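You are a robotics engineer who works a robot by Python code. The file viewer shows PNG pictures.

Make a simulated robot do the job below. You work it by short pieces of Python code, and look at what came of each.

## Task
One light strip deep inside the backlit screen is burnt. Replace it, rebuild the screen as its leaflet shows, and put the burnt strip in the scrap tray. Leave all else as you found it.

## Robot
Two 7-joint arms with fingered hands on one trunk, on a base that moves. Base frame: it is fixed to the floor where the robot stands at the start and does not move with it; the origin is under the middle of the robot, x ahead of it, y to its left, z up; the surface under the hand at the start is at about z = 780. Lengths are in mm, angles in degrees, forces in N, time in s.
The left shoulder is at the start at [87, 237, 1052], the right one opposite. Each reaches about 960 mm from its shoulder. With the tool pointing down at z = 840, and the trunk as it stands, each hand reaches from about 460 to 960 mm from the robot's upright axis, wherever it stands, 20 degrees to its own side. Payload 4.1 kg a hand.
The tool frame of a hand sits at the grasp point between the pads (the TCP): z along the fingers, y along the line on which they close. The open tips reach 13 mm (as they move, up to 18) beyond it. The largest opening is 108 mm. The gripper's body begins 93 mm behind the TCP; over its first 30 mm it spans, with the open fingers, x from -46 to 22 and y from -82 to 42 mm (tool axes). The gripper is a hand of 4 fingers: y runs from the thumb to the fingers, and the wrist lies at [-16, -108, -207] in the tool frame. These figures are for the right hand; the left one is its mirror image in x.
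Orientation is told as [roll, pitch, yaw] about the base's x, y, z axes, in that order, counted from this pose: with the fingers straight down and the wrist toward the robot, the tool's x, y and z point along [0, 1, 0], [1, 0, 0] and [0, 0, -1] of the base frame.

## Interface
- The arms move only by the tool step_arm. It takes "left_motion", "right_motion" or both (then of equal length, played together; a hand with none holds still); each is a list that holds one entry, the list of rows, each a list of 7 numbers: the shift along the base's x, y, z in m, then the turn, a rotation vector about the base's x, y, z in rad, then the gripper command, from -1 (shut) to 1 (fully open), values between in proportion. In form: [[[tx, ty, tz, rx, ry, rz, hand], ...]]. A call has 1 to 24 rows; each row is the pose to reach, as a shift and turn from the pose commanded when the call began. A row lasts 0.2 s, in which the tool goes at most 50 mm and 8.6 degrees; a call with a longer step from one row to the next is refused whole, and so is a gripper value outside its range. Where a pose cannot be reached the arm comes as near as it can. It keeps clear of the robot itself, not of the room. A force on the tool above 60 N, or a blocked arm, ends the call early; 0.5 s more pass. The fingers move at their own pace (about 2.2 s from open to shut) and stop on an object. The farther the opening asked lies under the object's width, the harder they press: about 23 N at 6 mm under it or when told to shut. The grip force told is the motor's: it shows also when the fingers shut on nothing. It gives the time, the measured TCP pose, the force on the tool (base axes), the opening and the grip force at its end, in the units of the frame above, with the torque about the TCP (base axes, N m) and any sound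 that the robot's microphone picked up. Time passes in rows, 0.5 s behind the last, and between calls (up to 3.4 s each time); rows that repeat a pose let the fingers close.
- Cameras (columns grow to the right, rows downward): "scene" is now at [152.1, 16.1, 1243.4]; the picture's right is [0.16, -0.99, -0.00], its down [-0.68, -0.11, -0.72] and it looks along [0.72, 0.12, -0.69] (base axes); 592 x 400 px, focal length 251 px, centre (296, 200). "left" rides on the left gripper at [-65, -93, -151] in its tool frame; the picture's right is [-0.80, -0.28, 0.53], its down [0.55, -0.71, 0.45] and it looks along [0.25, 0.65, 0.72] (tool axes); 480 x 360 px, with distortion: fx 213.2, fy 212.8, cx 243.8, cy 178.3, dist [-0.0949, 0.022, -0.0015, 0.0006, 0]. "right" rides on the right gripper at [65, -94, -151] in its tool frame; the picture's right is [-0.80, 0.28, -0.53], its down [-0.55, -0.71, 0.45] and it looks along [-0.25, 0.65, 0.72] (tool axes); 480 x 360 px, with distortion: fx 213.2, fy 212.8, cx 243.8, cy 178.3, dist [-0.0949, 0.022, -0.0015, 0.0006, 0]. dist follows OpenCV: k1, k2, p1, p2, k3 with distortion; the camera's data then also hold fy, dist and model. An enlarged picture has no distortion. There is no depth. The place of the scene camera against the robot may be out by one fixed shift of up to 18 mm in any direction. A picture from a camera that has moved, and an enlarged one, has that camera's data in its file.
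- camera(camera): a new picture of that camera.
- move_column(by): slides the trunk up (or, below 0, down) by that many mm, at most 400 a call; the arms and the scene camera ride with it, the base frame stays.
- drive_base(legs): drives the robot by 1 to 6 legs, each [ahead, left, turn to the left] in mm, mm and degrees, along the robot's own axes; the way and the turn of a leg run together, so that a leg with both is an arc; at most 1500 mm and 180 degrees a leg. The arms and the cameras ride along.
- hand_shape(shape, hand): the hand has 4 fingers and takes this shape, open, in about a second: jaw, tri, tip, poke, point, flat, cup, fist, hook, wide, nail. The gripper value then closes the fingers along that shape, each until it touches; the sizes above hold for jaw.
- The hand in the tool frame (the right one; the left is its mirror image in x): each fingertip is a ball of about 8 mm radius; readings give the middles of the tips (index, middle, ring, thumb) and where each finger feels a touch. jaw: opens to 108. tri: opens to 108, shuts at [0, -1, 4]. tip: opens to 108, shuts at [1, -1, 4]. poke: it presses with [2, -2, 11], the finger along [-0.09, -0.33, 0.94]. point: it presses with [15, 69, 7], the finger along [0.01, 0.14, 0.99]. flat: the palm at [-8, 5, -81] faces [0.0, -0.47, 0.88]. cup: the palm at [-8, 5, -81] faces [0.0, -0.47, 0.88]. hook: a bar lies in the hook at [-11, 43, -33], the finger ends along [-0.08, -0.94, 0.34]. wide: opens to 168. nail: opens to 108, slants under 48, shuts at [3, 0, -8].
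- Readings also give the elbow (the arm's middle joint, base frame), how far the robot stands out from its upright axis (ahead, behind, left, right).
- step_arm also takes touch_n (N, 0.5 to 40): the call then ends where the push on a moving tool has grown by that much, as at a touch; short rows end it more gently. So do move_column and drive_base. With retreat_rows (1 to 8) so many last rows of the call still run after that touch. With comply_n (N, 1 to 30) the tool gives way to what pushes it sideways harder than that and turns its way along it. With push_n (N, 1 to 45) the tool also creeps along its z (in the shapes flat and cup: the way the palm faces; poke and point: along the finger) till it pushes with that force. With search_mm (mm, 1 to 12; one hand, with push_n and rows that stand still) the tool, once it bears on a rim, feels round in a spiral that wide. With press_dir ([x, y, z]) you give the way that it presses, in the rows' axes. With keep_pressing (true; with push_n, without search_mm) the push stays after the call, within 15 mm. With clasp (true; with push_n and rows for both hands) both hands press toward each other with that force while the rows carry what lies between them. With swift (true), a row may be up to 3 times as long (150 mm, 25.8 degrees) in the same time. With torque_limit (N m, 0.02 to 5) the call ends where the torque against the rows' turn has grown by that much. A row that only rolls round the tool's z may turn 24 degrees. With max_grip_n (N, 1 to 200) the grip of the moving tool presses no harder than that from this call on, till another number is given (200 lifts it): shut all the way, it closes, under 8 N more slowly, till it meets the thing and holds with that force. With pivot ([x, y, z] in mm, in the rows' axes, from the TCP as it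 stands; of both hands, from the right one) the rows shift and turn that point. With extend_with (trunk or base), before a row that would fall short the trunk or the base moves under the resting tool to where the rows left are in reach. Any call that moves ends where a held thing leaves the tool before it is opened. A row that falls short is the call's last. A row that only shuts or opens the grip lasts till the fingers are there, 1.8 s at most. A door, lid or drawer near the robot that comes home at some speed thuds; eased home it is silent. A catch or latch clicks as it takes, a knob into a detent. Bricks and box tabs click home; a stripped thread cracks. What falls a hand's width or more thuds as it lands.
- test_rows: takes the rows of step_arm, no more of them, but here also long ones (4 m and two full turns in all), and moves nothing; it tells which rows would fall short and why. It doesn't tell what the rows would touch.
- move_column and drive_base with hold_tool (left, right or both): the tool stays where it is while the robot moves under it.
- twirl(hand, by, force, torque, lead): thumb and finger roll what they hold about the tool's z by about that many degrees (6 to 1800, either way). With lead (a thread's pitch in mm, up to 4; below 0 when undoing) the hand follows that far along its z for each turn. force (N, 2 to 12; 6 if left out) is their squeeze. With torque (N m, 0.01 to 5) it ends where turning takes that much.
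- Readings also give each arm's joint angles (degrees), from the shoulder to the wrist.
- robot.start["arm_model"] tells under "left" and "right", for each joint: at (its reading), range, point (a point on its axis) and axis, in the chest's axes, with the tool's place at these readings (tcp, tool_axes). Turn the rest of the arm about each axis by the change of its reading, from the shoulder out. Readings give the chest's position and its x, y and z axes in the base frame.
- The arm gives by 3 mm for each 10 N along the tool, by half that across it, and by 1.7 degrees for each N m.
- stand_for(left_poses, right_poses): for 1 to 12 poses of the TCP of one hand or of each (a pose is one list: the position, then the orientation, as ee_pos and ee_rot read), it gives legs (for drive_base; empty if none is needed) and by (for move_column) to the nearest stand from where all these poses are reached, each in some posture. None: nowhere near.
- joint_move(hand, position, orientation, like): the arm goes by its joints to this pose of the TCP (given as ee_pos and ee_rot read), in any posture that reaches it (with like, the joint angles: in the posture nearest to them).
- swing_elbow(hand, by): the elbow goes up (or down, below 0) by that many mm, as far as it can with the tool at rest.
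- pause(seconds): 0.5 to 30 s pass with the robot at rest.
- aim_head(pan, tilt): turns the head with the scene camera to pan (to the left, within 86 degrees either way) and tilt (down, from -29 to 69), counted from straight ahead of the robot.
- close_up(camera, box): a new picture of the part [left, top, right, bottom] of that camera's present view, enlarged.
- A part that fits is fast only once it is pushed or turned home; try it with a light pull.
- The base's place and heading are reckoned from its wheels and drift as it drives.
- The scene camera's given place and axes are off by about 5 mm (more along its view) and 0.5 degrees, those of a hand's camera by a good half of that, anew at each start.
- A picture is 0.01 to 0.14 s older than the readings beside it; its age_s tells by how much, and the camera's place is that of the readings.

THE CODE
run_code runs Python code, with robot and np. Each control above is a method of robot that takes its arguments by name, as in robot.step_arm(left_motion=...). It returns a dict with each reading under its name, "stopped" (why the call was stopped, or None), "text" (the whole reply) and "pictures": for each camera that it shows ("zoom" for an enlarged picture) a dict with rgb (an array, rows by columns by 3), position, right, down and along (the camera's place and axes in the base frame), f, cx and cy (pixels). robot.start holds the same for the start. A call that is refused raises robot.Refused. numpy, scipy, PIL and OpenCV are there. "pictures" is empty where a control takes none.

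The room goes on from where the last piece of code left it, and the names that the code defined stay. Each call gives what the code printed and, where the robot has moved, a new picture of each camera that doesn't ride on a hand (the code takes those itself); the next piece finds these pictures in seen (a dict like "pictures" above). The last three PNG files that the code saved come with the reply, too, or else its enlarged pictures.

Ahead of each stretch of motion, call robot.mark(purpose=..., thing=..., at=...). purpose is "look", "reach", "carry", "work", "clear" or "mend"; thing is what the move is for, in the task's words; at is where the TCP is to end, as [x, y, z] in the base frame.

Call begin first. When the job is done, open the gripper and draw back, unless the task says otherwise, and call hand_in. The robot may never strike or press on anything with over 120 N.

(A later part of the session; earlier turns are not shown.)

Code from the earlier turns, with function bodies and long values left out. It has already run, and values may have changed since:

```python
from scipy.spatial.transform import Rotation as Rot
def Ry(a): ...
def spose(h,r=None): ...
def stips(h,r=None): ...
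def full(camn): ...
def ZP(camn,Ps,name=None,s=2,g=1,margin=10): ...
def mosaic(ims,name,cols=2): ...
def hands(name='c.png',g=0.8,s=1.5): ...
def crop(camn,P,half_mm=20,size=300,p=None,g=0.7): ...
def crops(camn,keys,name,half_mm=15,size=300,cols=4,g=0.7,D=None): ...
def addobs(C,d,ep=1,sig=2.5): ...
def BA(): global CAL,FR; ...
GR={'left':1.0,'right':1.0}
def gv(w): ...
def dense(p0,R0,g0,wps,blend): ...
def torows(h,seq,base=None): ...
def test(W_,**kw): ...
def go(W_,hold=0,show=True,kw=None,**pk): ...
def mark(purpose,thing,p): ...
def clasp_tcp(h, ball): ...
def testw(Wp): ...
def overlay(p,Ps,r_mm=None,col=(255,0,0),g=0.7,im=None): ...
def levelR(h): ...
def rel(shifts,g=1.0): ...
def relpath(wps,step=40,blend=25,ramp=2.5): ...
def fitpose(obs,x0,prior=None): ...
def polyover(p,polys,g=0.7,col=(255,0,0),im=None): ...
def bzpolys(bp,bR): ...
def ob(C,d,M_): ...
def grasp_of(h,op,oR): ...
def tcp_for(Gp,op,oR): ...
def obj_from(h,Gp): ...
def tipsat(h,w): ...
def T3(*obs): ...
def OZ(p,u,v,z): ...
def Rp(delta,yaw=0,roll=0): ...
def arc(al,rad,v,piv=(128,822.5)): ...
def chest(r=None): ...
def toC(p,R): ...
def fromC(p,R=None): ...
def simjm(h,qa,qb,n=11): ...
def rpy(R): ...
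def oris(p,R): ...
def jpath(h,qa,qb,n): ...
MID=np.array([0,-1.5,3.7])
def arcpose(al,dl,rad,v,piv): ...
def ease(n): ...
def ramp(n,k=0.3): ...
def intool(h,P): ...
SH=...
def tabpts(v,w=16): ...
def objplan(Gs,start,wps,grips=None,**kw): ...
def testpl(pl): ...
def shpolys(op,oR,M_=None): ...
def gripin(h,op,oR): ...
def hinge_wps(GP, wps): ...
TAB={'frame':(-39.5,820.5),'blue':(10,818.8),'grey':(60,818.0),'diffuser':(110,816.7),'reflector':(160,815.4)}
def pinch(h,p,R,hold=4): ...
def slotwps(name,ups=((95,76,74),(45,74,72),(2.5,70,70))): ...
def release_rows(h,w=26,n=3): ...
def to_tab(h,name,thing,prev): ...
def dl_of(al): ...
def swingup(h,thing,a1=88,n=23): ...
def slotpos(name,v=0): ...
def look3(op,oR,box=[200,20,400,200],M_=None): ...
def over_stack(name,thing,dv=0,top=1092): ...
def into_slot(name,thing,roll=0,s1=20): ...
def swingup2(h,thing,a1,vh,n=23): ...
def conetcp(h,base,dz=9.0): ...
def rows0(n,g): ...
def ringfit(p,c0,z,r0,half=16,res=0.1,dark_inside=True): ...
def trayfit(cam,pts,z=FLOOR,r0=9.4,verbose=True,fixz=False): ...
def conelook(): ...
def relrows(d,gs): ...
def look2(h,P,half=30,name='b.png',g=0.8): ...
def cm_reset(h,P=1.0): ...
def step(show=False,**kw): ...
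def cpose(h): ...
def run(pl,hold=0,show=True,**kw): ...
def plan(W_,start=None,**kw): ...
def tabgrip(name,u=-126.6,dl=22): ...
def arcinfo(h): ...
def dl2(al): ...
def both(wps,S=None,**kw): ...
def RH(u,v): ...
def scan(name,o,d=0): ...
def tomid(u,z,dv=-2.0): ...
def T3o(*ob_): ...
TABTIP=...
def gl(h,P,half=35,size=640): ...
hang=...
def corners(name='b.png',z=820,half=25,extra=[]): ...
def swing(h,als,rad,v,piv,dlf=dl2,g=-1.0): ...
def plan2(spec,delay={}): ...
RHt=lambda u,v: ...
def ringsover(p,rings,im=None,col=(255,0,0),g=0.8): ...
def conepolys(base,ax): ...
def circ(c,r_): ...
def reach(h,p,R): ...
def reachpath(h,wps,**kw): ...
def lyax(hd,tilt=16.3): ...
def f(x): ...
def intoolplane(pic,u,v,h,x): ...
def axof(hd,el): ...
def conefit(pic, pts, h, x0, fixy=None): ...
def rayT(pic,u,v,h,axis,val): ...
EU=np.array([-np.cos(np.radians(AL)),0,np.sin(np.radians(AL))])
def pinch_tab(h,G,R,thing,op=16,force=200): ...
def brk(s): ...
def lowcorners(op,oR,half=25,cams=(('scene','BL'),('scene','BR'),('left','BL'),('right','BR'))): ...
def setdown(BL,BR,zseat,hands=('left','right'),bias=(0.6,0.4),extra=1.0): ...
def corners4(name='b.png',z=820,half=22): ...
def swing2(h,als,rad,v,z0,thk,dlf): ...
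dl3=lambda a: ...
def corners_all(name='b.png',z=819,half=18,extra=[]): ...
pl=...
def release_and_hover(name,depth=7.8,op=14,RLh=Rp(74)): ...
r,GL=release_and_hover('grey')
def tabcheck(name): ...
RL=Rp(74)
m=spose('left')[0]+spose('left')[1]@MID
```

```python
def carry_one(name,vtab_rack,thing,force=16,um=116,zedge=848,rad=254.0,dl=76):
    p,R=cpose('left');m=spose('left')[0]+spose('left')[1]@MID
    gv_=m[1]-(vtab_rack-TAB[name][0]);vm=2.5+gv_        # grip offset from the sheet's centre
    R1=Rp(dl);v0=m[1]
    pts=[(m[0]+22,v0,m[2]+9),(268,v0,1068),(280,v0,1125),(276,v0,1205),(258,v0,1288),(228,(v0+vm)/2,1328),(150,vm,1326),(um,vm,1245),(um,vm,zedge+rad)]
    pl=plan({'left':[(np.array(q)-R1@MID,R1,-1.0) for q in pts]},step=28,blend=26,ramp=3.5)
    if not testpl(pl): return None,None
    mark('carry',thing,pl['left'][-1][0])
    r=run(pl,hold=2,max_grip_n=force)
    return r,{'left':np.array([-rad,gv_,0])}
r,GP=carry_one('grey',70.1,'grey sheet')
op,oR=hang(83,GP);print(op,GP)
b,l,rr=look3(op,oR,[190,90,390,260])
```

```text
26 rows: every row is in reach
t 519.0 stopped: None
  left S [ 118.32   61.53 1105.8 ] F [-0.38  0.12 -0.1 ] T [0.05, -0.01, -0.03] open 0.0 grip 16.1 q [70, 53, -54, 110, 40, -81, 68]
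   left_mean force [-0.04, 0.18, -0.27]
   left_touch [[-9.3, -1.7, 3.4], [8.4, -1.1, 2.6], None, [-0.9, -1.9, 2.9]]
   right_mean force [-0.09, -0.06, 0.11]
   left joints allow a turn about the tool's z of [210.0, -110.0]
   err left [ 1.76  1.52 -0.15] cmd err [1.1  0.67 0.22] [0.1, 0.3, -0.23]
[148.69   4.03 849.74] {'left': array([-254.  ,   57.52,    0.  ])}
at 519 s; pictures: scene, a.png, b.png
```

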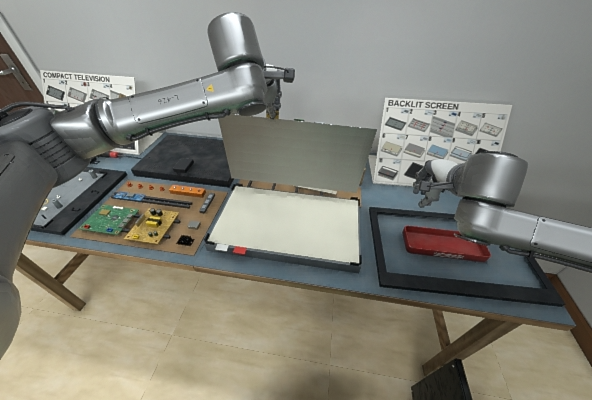

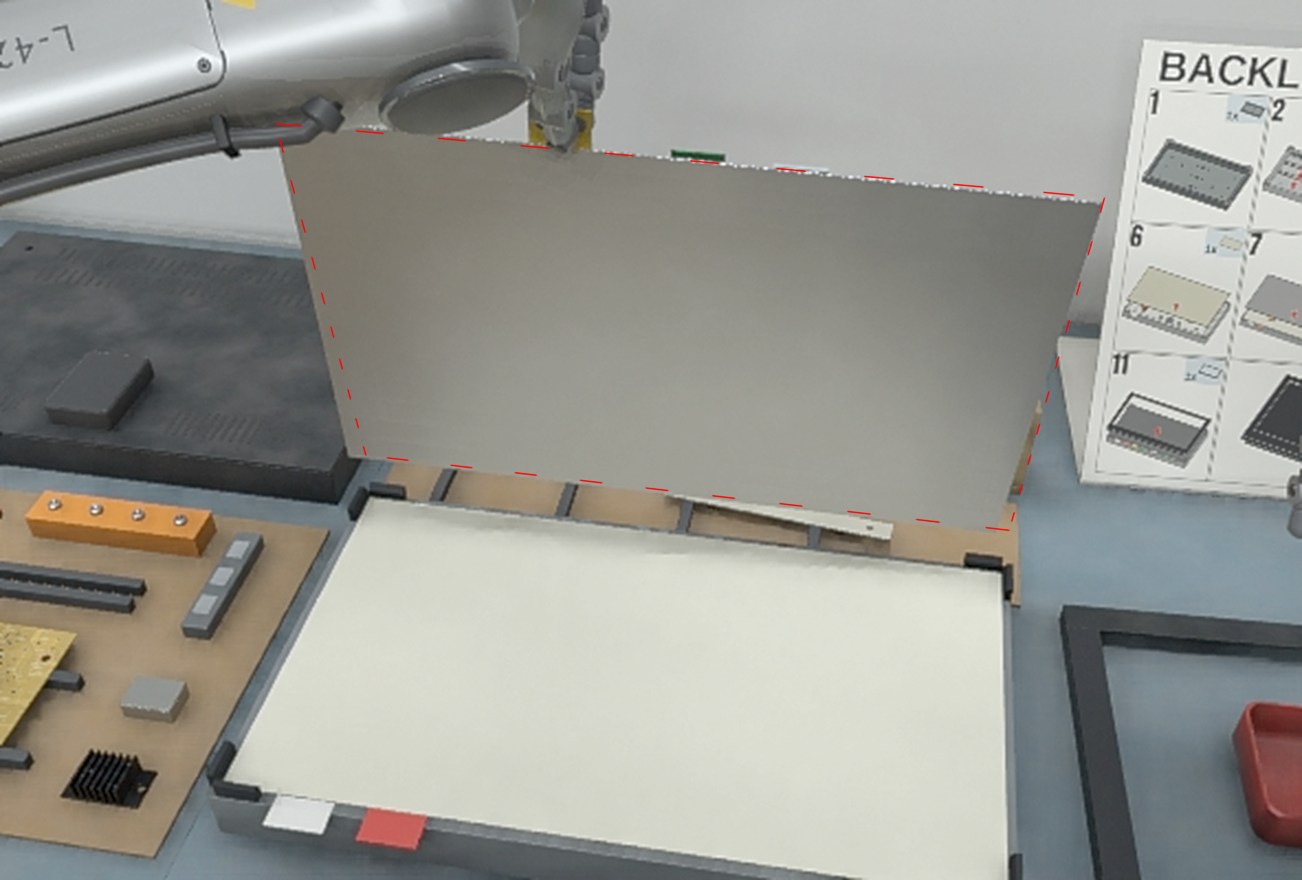

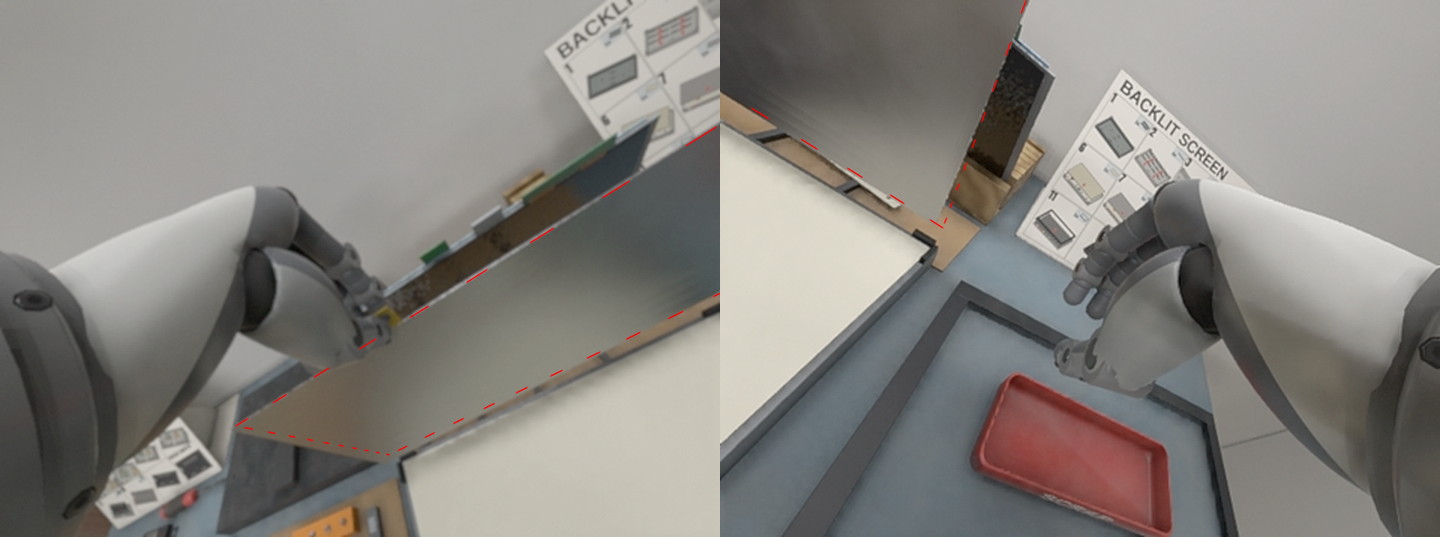

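```python
LC=lowcorners(op+[0,6,0],oR)
```

```text
at 519 s; pictures: b.png
```

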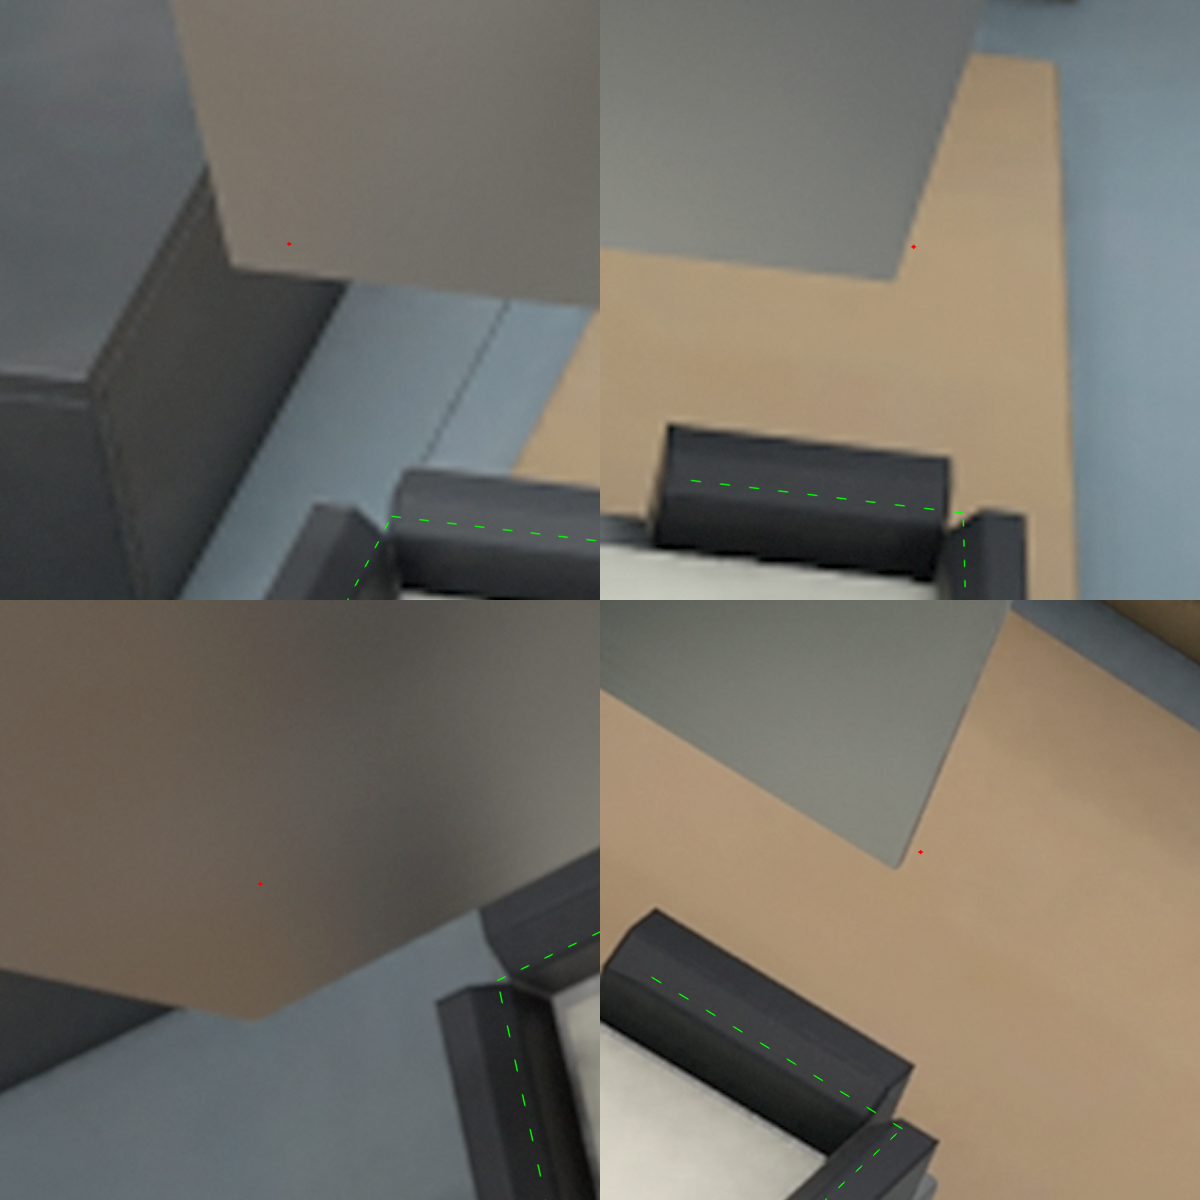

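```python
BL,e1=T3o((LC['sceneBL'],233,266),(LC['leftBL'],254,1021));BR,e2=T3o((LC['sceneBR'],894,281),(LC['rightBR'],897,869));print(BL,e1,BR,e2,np.linalg.norm(BL-BR))
def square_one(BL,BR,zseat,bias=(0.6,0.4,-0.5),extra=1.5,h='left',gain=1.0):
    BL=BL-bias;BR=BR-bias;c=(BL+BR)/2;d=(BL-BR)/np.linalg.norm(BL-BR)
    rv=np.cross(d,[0,1,0]);rv=rv/np.linalg.norm(rv)*np.arcsin(np.linalg.norm(rv))*gain;Q=Rot.from_rotvec(rv).as_matrix()
    p,R=spose(h);m=p+R@MID;arm=Q@(p-c);print('rot deg',np.degrees(rv),'centre',c,'rad',np.linalg.norm(np.cross(m-c,d)),'voff',(m-c)@d,'alpha',np.degrees(np.arctan2((Q@(m-c))[2],-(Q@(m-c))[0])))
    return [(np.array(e)+arm,Q@R,-1.0) for e in((138.5,2.5,832),(139.5,2.5,zseat+3.5),(144.2+extra,2.5,zseat))],np.linalg.norm(np.cross(m-c,d)),(m-c)@d
wl,rad,voff=square_one(BL,BR,817.7);print([w[0] for w in wl])
```

```text
[137.18 216.86 856.31] [0.3, 0.3] [ 148.38 -196.45  846.46] [0.4, 0.4] 413.5845088115734
rot deg [-1.37  0.   -1.55] centre [142.18   9.8  851.89] rad 249.70774120071496 voff 58.32017115835663 alpha 84.72664435672654
[array([ 116.13,   60.89, 1084.6 ]), array([ 117.13,   60.89, 1073.8 ]), array([ 123.33,   60.89, 1070.3 ])]
at 519 s; pictures: none, as the robot has not moved
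```

```python
LT=lowcorners(op+[0,6,0],Rot.from_rotvec(np.radians([1.37,0,1.55])).as_matrix()@Ry(84.7),half=25,cams=(('scene','TL'),('scene','TR'),('left','TL'),('right','TR')))
```

```text
at 519 s; pictures: b.png
```

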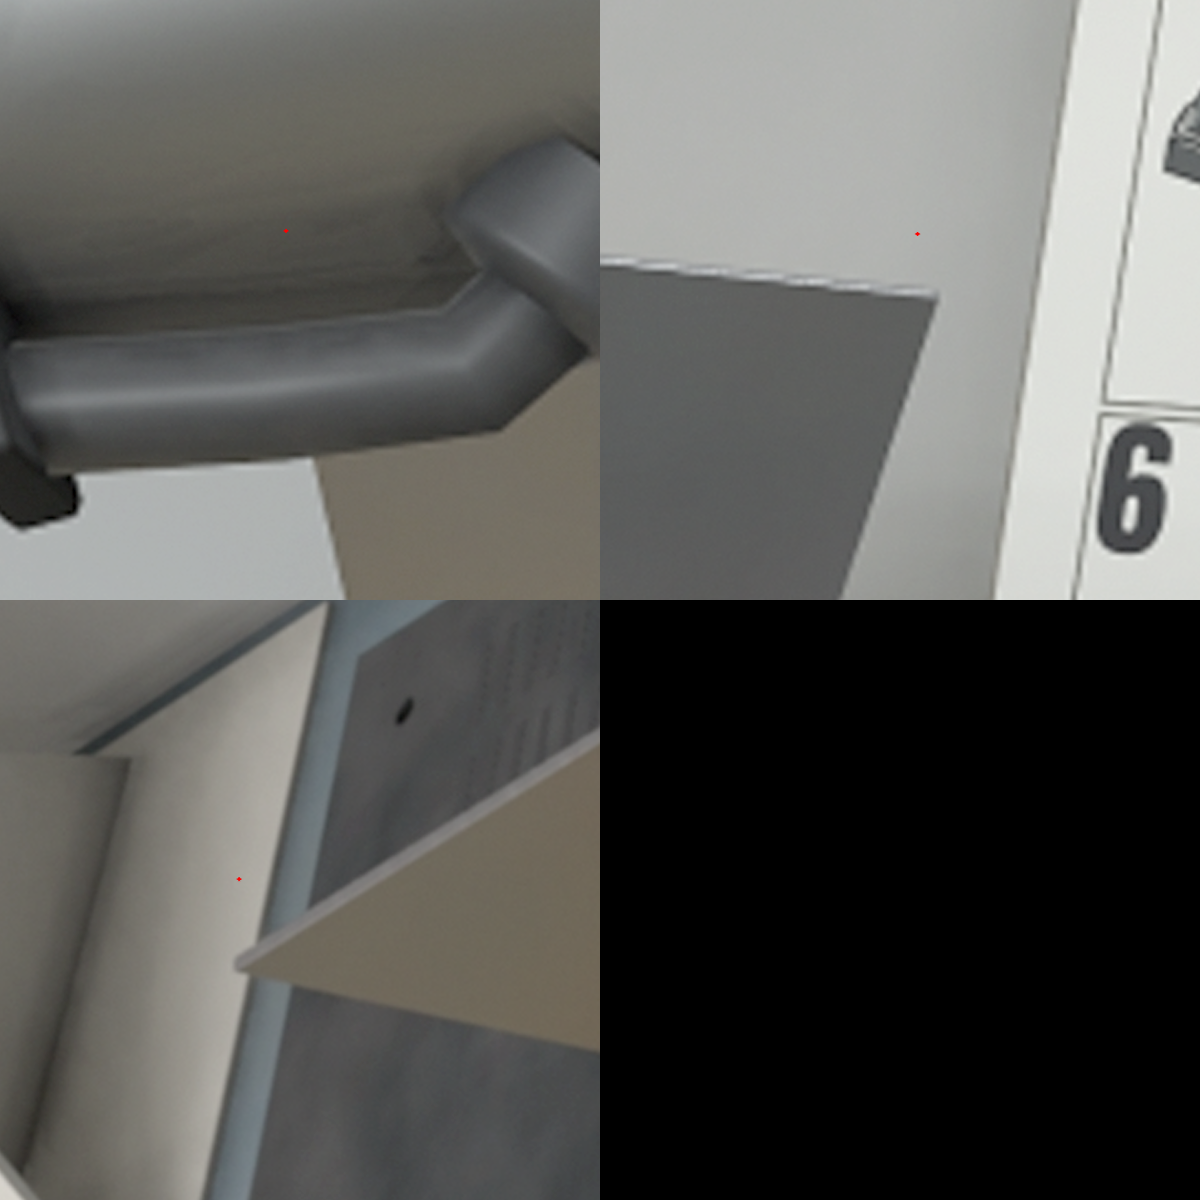

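```python
def ob(C,key,u,v): 
    c=C[key];return (SH[key[-2:]],c,u-c['off'][0],v-c['off'][1])
obs=[ob(LC,'sceneBL',233,266),ob(LC,'leftBL',254,1021),ob(LC,'sceneBR',894,281),ob(LC,'rightBR',897,869),ob(LT,'sceneTR',938,295),ob(LT,'leftTL',235,965)]
op2,oR2=fitpose(obs,[143,10,850,0,84,0])
for k in('BL','BR','TL','TR'): print(k,op2+oR2@SH[k])
print(gripin('left',op2,oR2))
o=crop('left',spose('left')[0]+spose('left')[1]@MID,30,700);o2=crop('scene',spose('left')[0]+spose('left')[1]@MID,30,700)
tabp=[[op2+oR2@np.array(q) for q in([-240.5,76,0],[-261.5,76,0],[-261.5,44,0],[-240.5,44,0],[-240.5,20,0])]]
mosaic([polyover(o,tabp),polyover(o2,tabp)],'a.png',2)
```

```text
fit [145.05, 10.44, 848.86, 0.01, 84.07, 2.9] res [-1.9, 4.3, -6.9, -3.4, -5.2, 2.6, 15.5, 16.9, -6.7, -3.4, -7.7, 1.4]
BL [137.95 217.72 855.31]
BR [ 152.16 -196.83  842.42]
TL [ 113.3   209.44 1094.4 ]
TR [ 127.5  -205.11 1081.51]
[-252.54   59.84    0.62]
at 519 s; pictures: a.png
```

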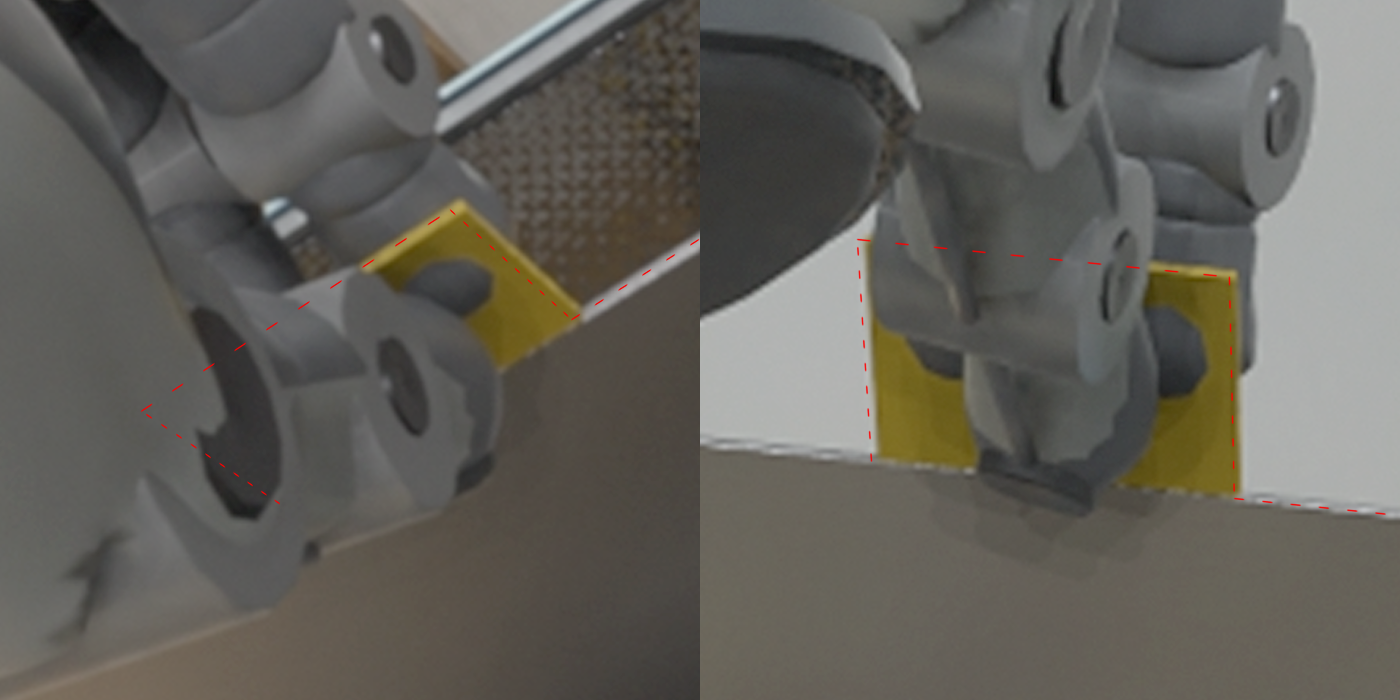

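```python
BLf,BRf=op2+oR2@SH['BL'],op2+oR2@SH['BR']
wl,rad,voff=square_one(0.75*BLf+0.25*BL,0.75*BRf+0.25*BR,817.7,bias=(0.6,0.7,0))
mark('carry','grey sheet',wl[-1][0])
r=go({'left':wl},step=6,astep=1.0,blend=3,hold=2)
corners4()
```

```text
rot deg [-1.68  0.   -1.86] centre [143.89   9.68 849.5 ] rad 251.89438533841508 voff 60.040745452510976 alpha 84.45724751753482
t 521.5 stopped: None
  left S [ 119.97   61.11 1072.1 ] F [-1.18  0.59 -0.4 ] T [0.03, 0.01, 0.02] open 0.0 grip 15.9 q [66, 53, -55, 110, 38, -76, 68]
   left_mean force [0.15, 0.33, -0.35]
   left_touch [[-8.8, -1.5, 3.4], [9.0, -0.4, 3.1], None, [-1.0, -2.2, 2.7]]
   right_mean force [0.06, 0.13, -0.13]
   left joints allow a turn about the tool's z of [210.0, -110.0]
   err left [-1.98 -1.52 -0.27] cmd err [-0.79 -0.61 -0.11] [-0.17, -0.17, 0.51]
at 522 s; pictures: scene, b.png
```

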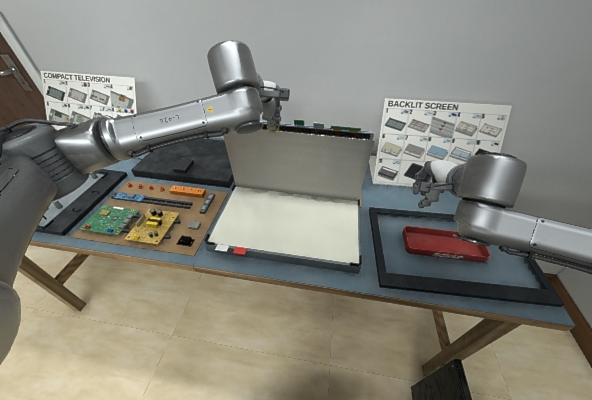

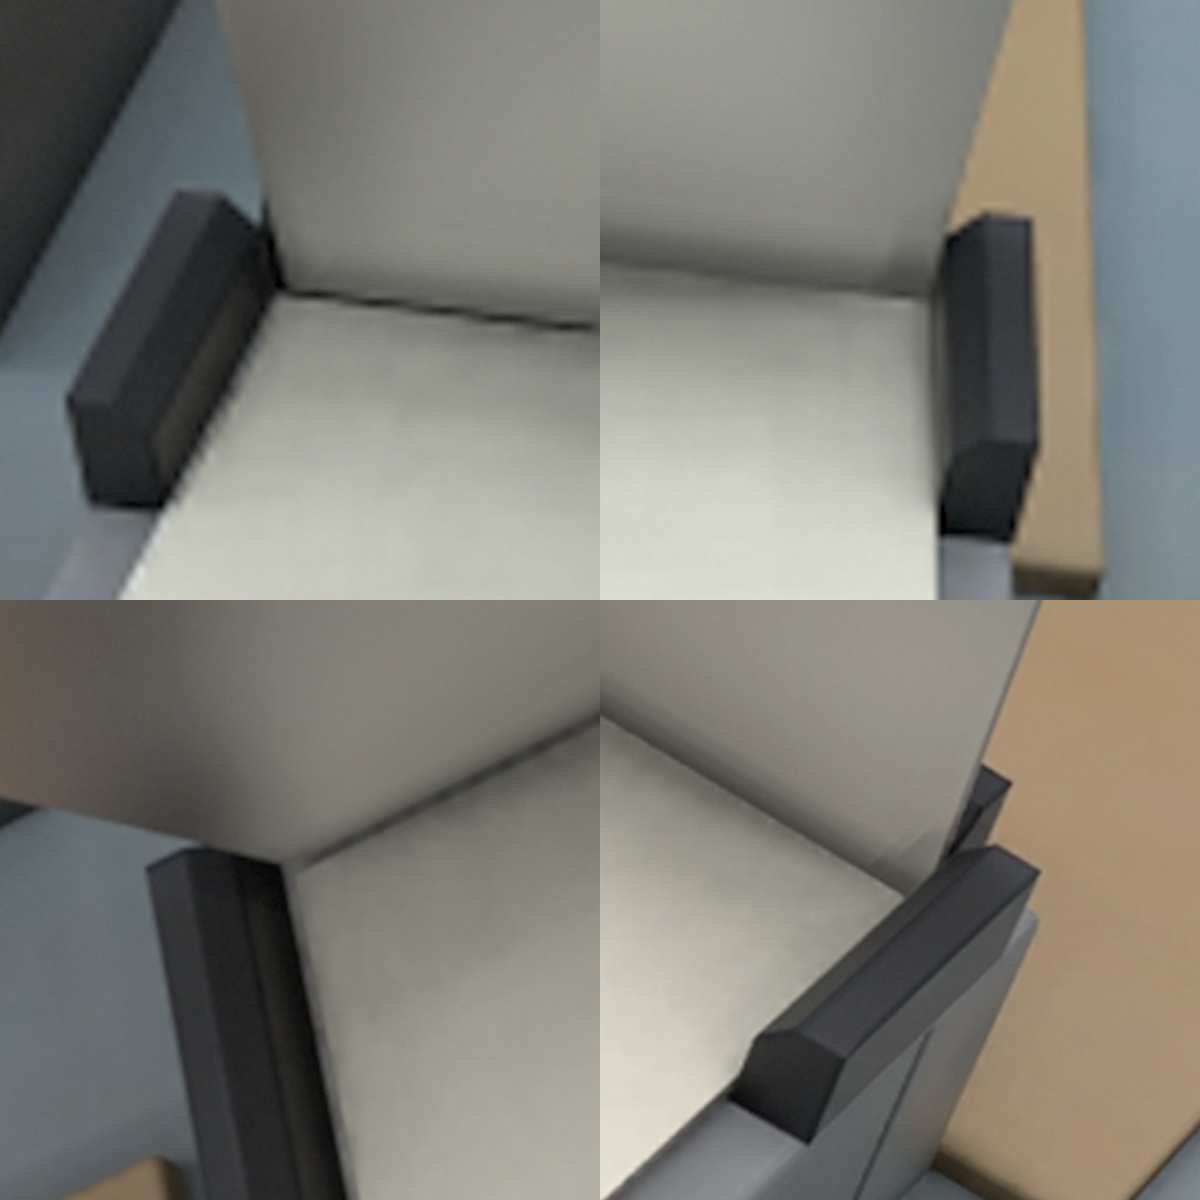

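```python
def swing3(als,rad,v,z0,thk,Rnow,dl0,h='left'):
    out=[]
    for a in als:
        piv=(143.4,z0+thk/2*np.cos(np.radians(a)));R=Ry(dl3(a)-dl0)@Rnow
        out.append((arc(a,rad,v,piv)-R@MID,R,-1.0))
    return out
def frontcheck(al,z0,thk,name='a.png',half=22,M_=None):
    op,oR=np.array([143.4,2.5,z0+thk/2]),Ry(al);ims=[];out={}
    for i,(cam,k) in enumerate((('scene','BL'),('scene','BR'),('scene','TL'),('scene','TR'))):
        P=op+oR@((M_ or SH)[k]+[0,0,thk/2]);o=crop(cam,P,half,500);o['off']=((i%2)*500,(i//2)*500);out[cam+k]=o
        ims.append(overlay(o,[P+[0.6,0.4,0]],g=0.75))
    mosaic(ims,name,2);return out
p,RN0=spose('left');m=p+RN0@MID;a0=np.degrees(np.arctan2(m[2]-817.5,143.4-m[0]));print(m,a0,np.hypot(m[2]-817.5,143.4-m[0]))
RADG=251.8
pl=plan({'left':swing3(np.linspace(a0-3,6,28),RADG,62.3,817.5,0.7,RN0,76)},step=20,blend=3,ramp=3)
if testpl(pl):
    mark('carry','grey sheet',pl['left'][-1][0])
    r=run(pl,hold=1)
    m=spose('left')[0]+spose('left')[1]@MID;al=np.degrees(np.arctan2(m[2]-817.85,143.4-m[0]));print(m,al,np.hypot(m[2]-817.85,143.4-m[0]))
    FC=frontcheck(al,817.5,0.7)
```

```text
[ 119.4    61.   1068.15] 84.53040433077022 251.79622776029032
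21 rows: every row is in reach
t 526.4 stopped: None
  left S [-109.51   62.34  846.9 ] F [-0.06  0.13  0.7 ] T [-0.02, -0.06, 0.0] open 0.0 grip 16.1 q [17, 48, -75, 106, -83, -77, 120]
   left_touch [[-9.7, -1.2, 5.2], [6.6, -1.1, 8.5], None, [-0.4, -3.7, 0.5]]
   left joints allow a turn about the tool's z of [270.0, -150.0]
   err left [ 0.37 -0.06 -0.05] cmd err [ 0.32 -0.05 -0.04] [0.41, -0.15, 0.06]
[-106.64   62.26  844.12] 5.998515967642182 251.418028226871
at 526 s; pictures: scene, a.png
```

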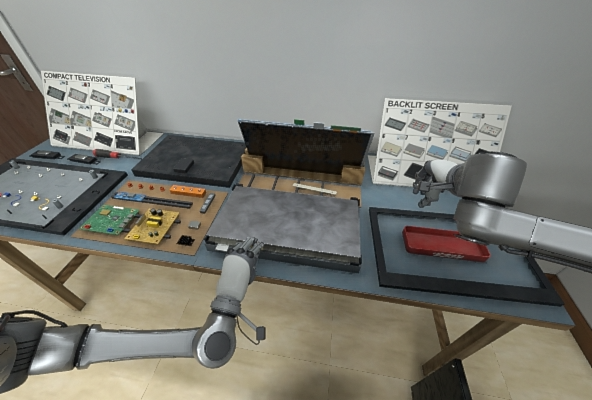

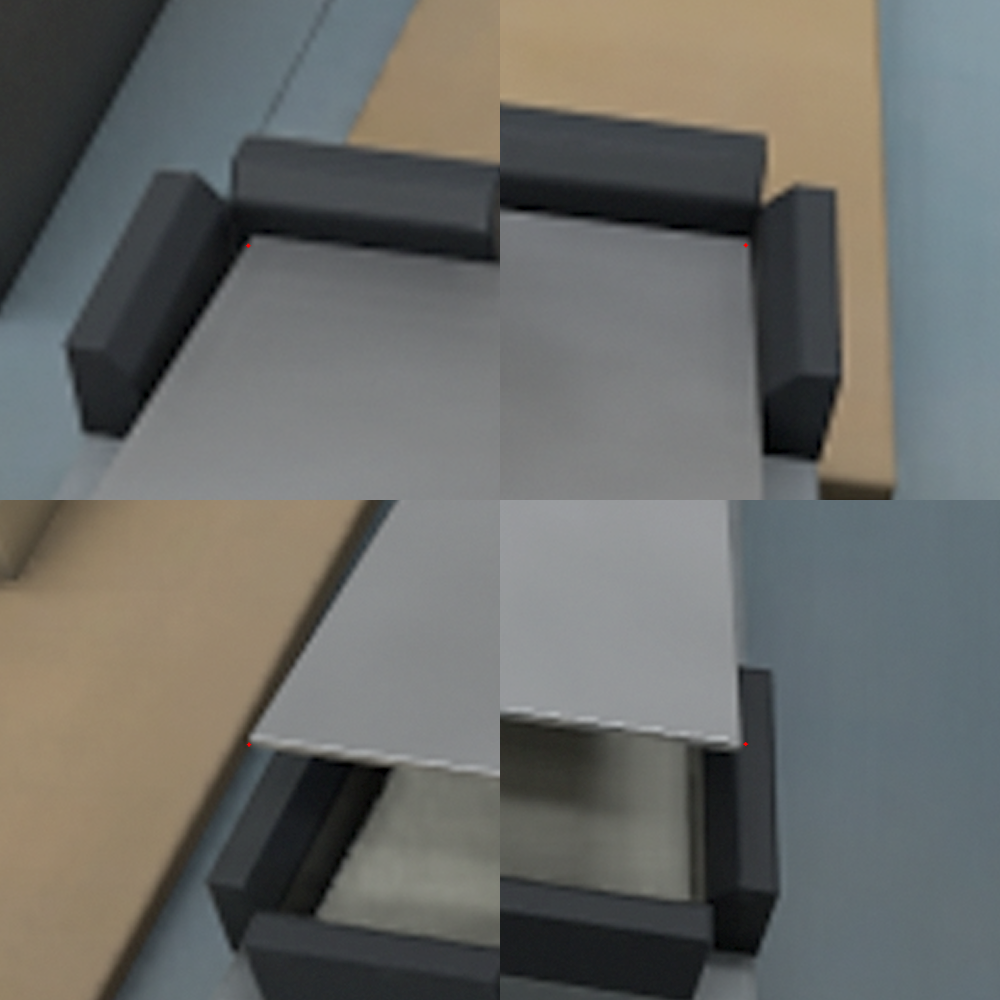

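```python
pl=plan({'left':swing3([4.5,2.5,1.2],252.3,62.3,817.5,0.7,RN0,76)},step=7,blend=2,ramp=1.5)
r=run(pl,hold=1)
m=spose('left')[0]+spose('left')[1]@MID;print(m,stips('left')[3])
if not r['stopped'] and np.linalg.norm(r['left_force'])<7 and m[2]<825:
    r,GL=release_and_hover('blue',depth=7.0)
    corners_all(extra=tabcheck('blue')+[gl('scene',[-108,100,816],70,500)])
```

```text
t 528.1 stopped: None
  left S [-113.12   62.56  825.4 ] F [-0.45  0.56  0.8 ] T [-0.05, -0.13, 0.02] open 0.0 grip 16.1 q [17, 47, -76, 103, -84, -78, 123]
   left_touch [[-8.8, -1.6, 5.8], [5.9, 0.5, 9.4], None, [-0.6, -4.7, -1.5]]
   left joints allow a turn about the tool's z of [270.0, -150.0]
   err left [-1.41  0.15 -0.52] cmd err [-0.66  0.07 -0.24] [-0.21, 0.19, -0.12]
[-110.27   62.44  822.61] [-113.68   60.99  815.23]
19 rows: every row is in reach
t 533.9 stopped: None
  left S [ 219.43    7.21 1064.4 ] F [0.69 0.83 0.  ] T [-0.01, 0.0, 0.0] open 21.3 grip 0.1 q [70, 35, -53, 84, 31, -72, 60]
   left joints allow a turn about the tool's z of [90.0, -90.0]
   err left [0.54 0.21 0.8 ] cmd err [0.47 0.18 0.7 ] [0.1, 0.1, -0.33]
at 534 s; pictures: scene, b.png
```

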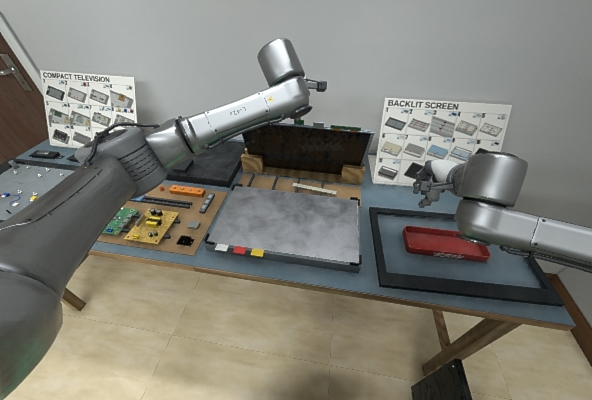

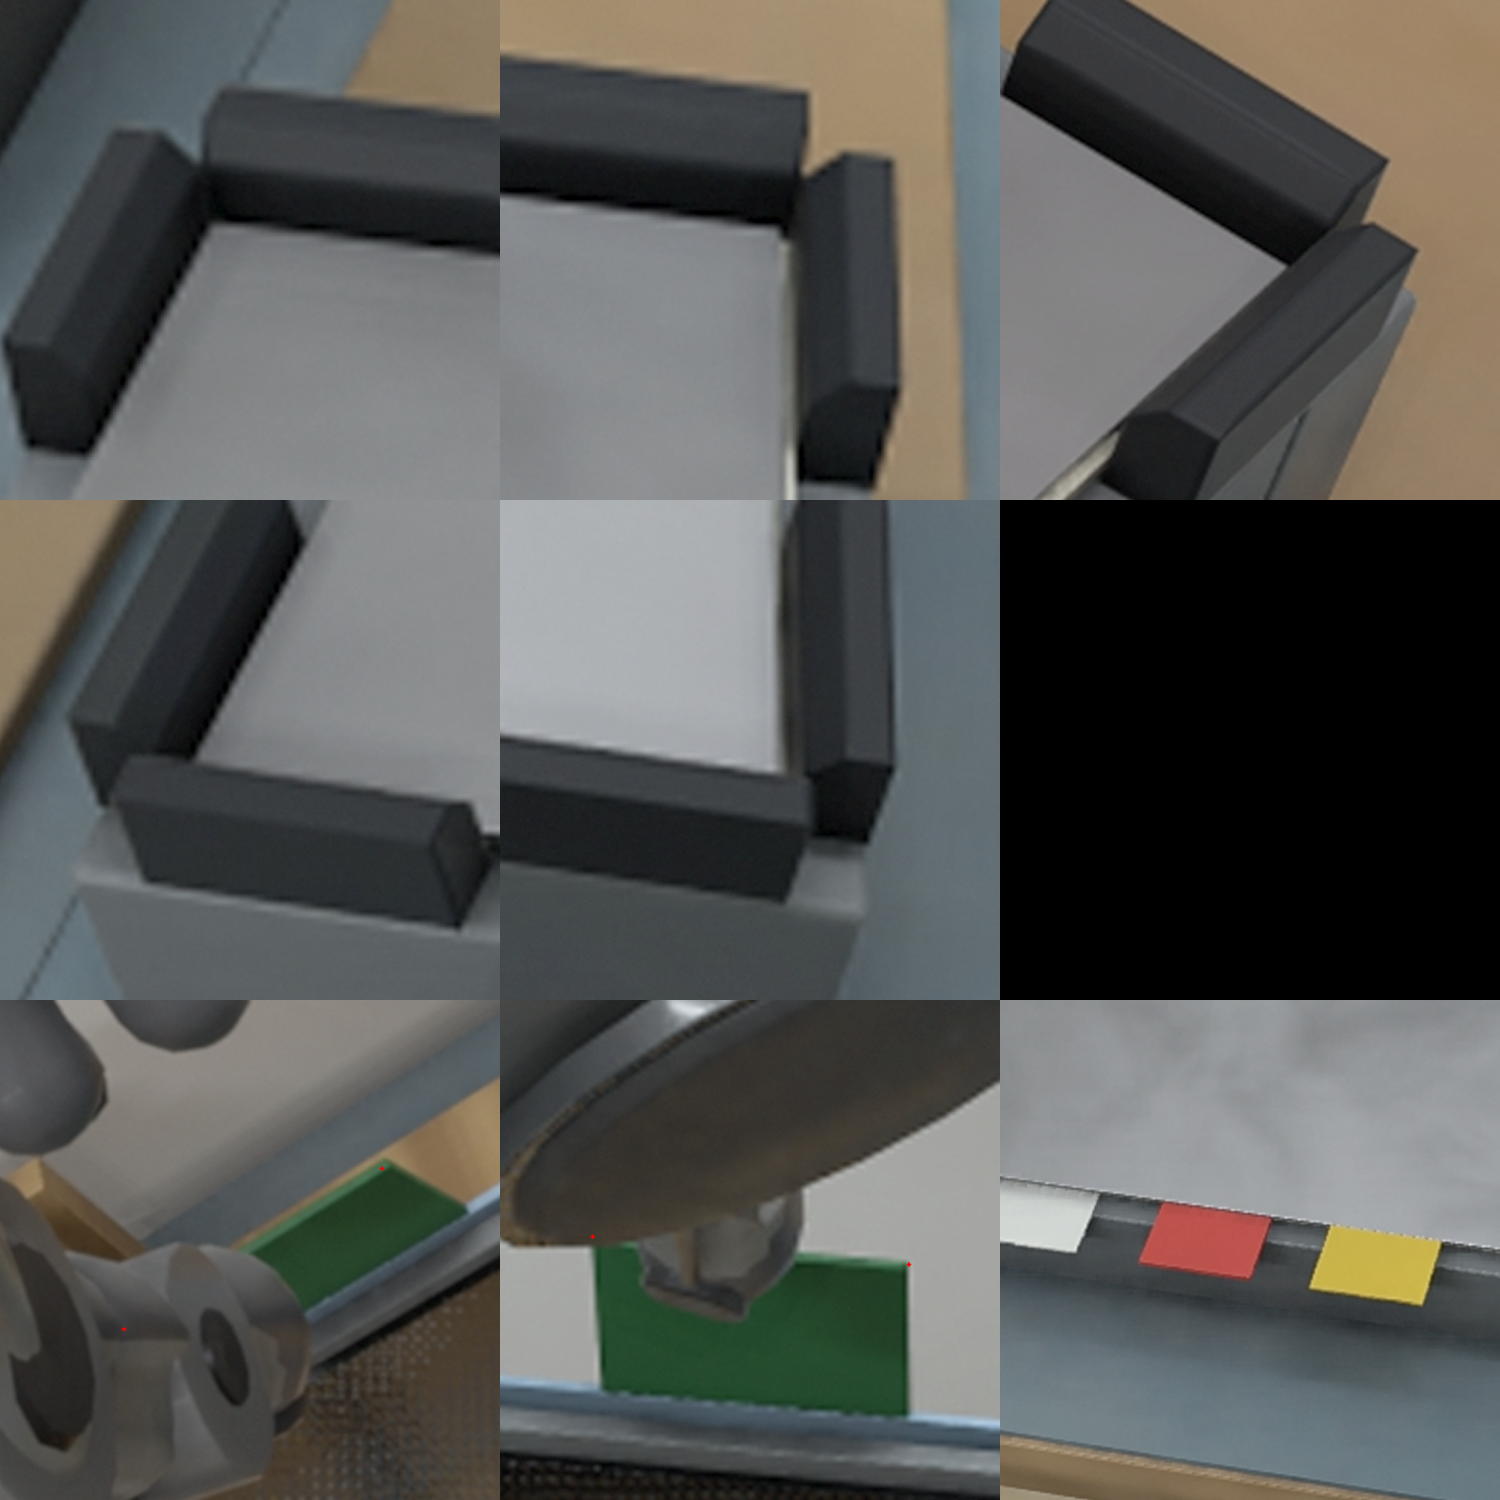

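```python
r=pinch_tab('left',GL+[0.5,-0.3,0.2],RL,'blue sheet',force=16)
m=spose('left')[0]+spose('left')[1]@MID;dep=(TABTIP['blue']+[0.5,0,0.2]-m)@EU;print(m,'depth',dep)
tc=r.get('left_touch')
if tc and all(tc[i] is not None for i in(0,1,3)) and 5<dep<10.5:
    r,GP=carry_one('blue',6.7,'blue sheet',rad=261.5-dep-1,zedge=846)
    op,oR=hang(84,GP);print(op,GP)
    b,l,rr=look3(op,oR,[190,90,390,260])
    LC=lowcorners(op,oR)
```

```text
t 535.2 stopped: None
  left S [ 226.3     6.68 1040.7 ] F [0.5  0.26 1.2 ] T [-0.03, 0.01, -0.02] open 16.6 grip 0.1 q [68, 34, -54, 82, 29, -70, 60]
   left joints allow a turn about the tool's z of [90.0, -90.0]
   err left [ 0.29 -0.02 -0.03] cmd err [ 0.14 -0.01 -0.01] [0.19, 0.2, 0.3]
t 536.6 stopped: None
  left S [ 226.65    6.46 1040.7 ] F [ 1.05 -0.97 -0.2 ] T [-0.02, -0.0, 0.01] open 0.3 grip 16.2 q [68, 34, -54, 82, 29, -70, 60]
   left_mean force [0.04, -0.07, 0.17]
   left_touch [[-8.5, -0.5, 5.4], [9.9, -1.1, 3.9], None, [-1.0, -2.9, 2.1]]
   right_mean force [-0.02, 0.0, 0.26]
   left joints allow a turn about the tool's z of [90.0, -90.0]
[[ 231.71   -1.71 1036.19]
 [ 231.34   16.98 1038.32]
 [ 219.59    5.33 1035.57]]
[ 226.22    6.46 1036.73] depth 7.249687424091442
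26 rows: every row is in reach
t 544.7 stopped: None
  left S [ 117.32   13.11 1104.  ] F [ 0.47  0.16 -0.4 ] T [-0.03, -0.01, -0.02] open 0.3 grip 16.0 q [68, 44, -51, 108, 35, -88, 67]
   left_mean force [0.05, 0.03, -0.24]
   left_touch [[-9.6, -1.0, 4.5], [9.4, -0.5, 3.2], None, [-1.1, -2.0, 2.6]]
   right_mean force [0.0, -0.16, 0.23]
   left joints allow a turn about the tool's z of [220.0, -110.0]
   err left [0.76 0.84 0.8 ] cmd err [0.39 0.34 0.72] [-0.19, -0.0, 0.09]
[143.23   3.33 848.18] {'left': array([-253.25,    9.76,    0.  ])}
at 545 s; pictures: scene, a.png, b.png
```

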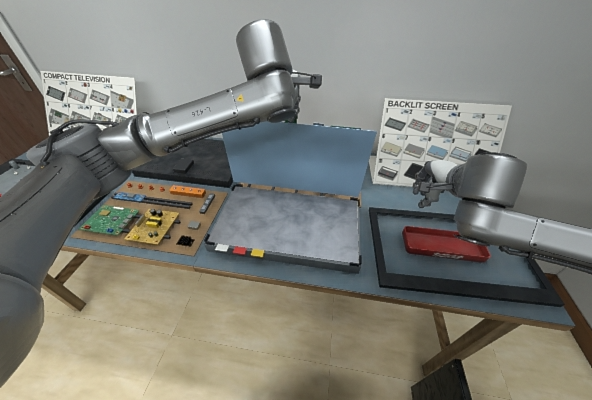

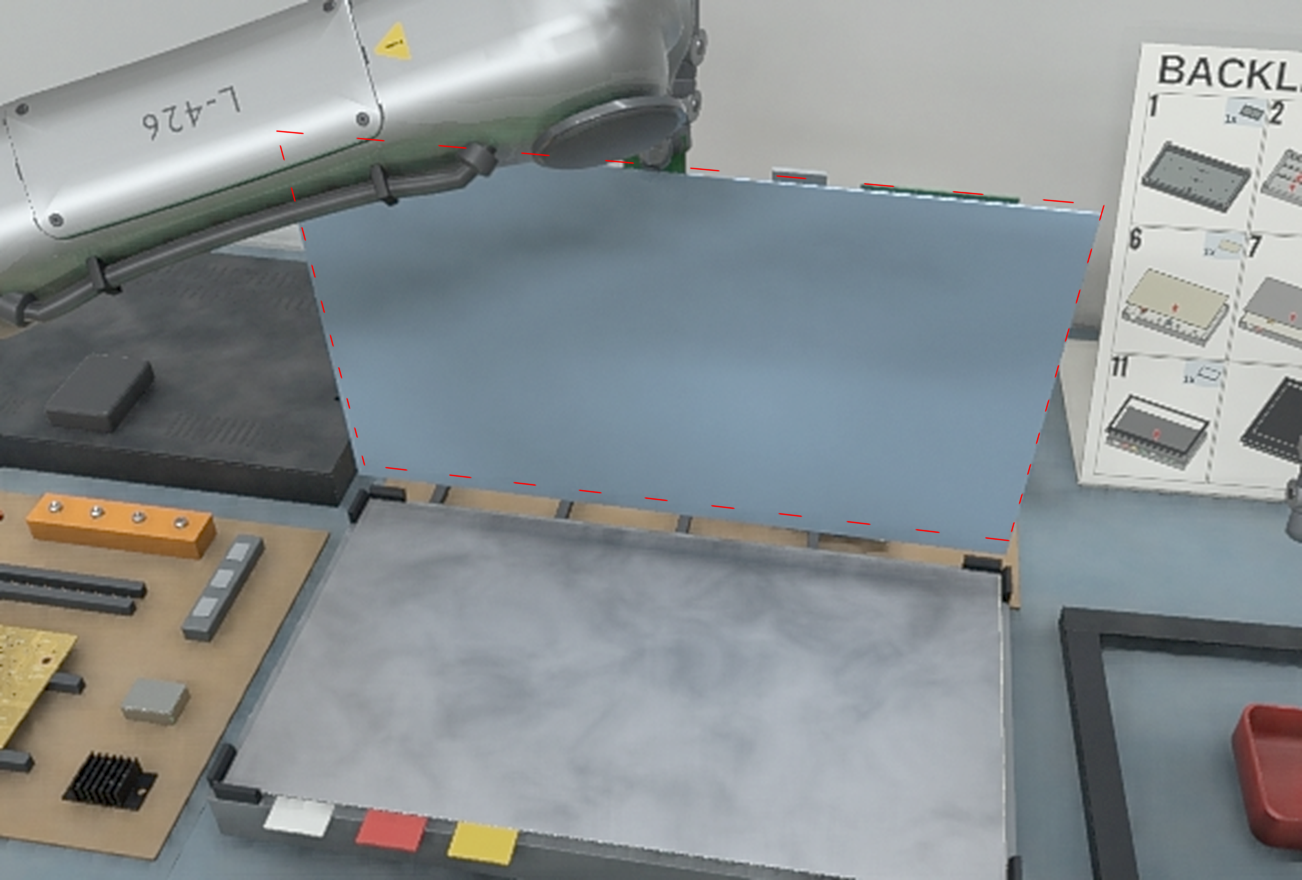

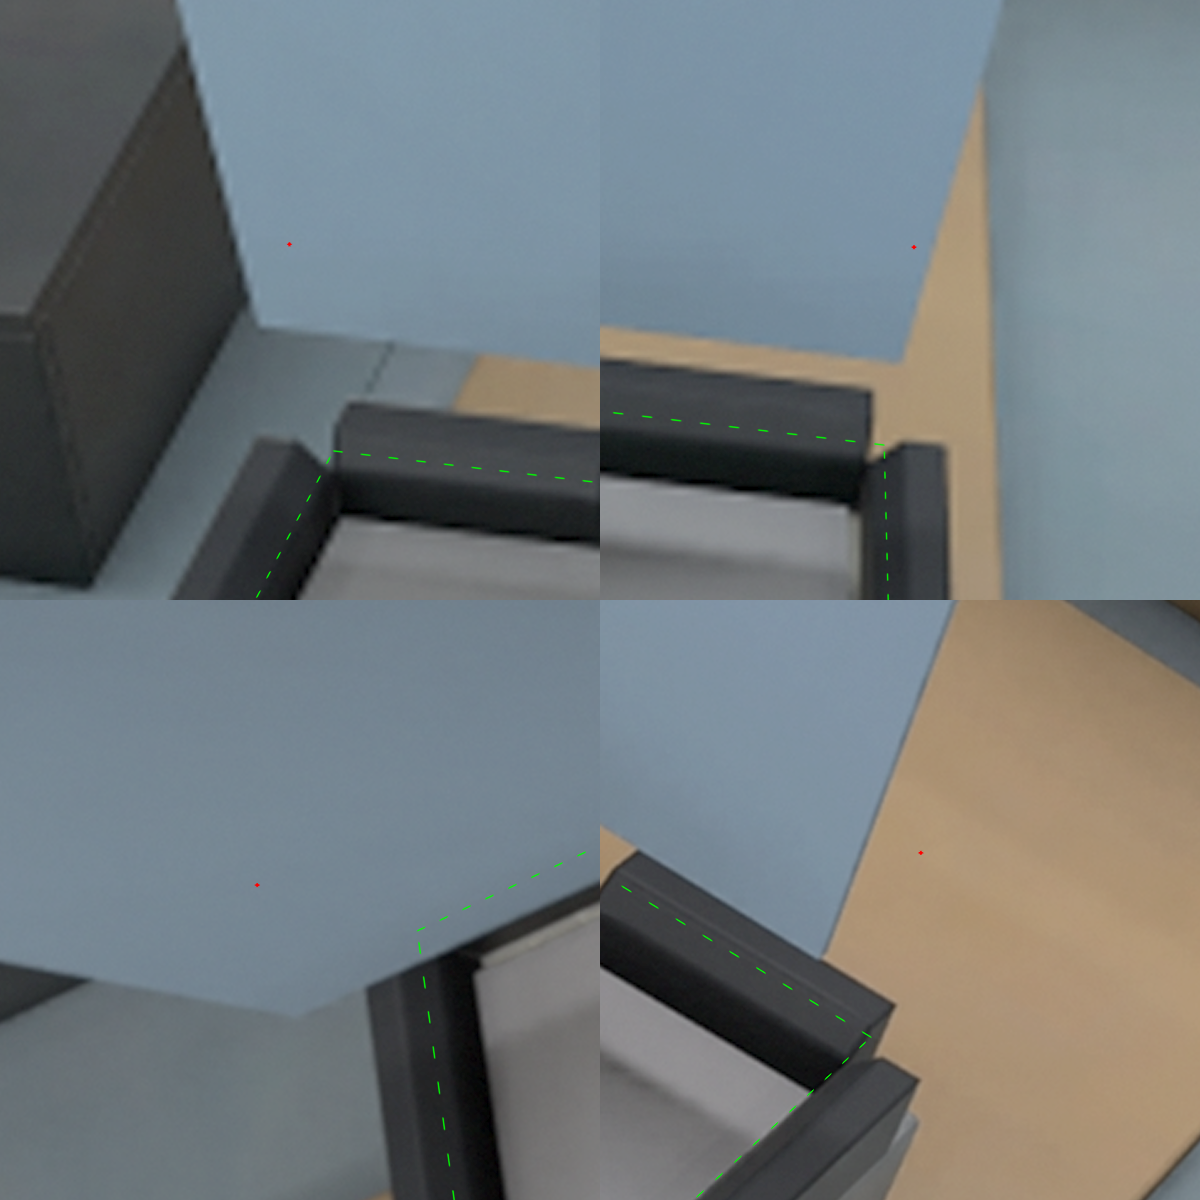

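```python
import shutil
shutil.copy('b.png','a.png')
LT=lowcorners(op+[-4,2,-2],Ry(86),half=25,cams=(('scene','TR'),('left','TL')))
```

```text
at 545 s; pictures: a.png, b.png
```

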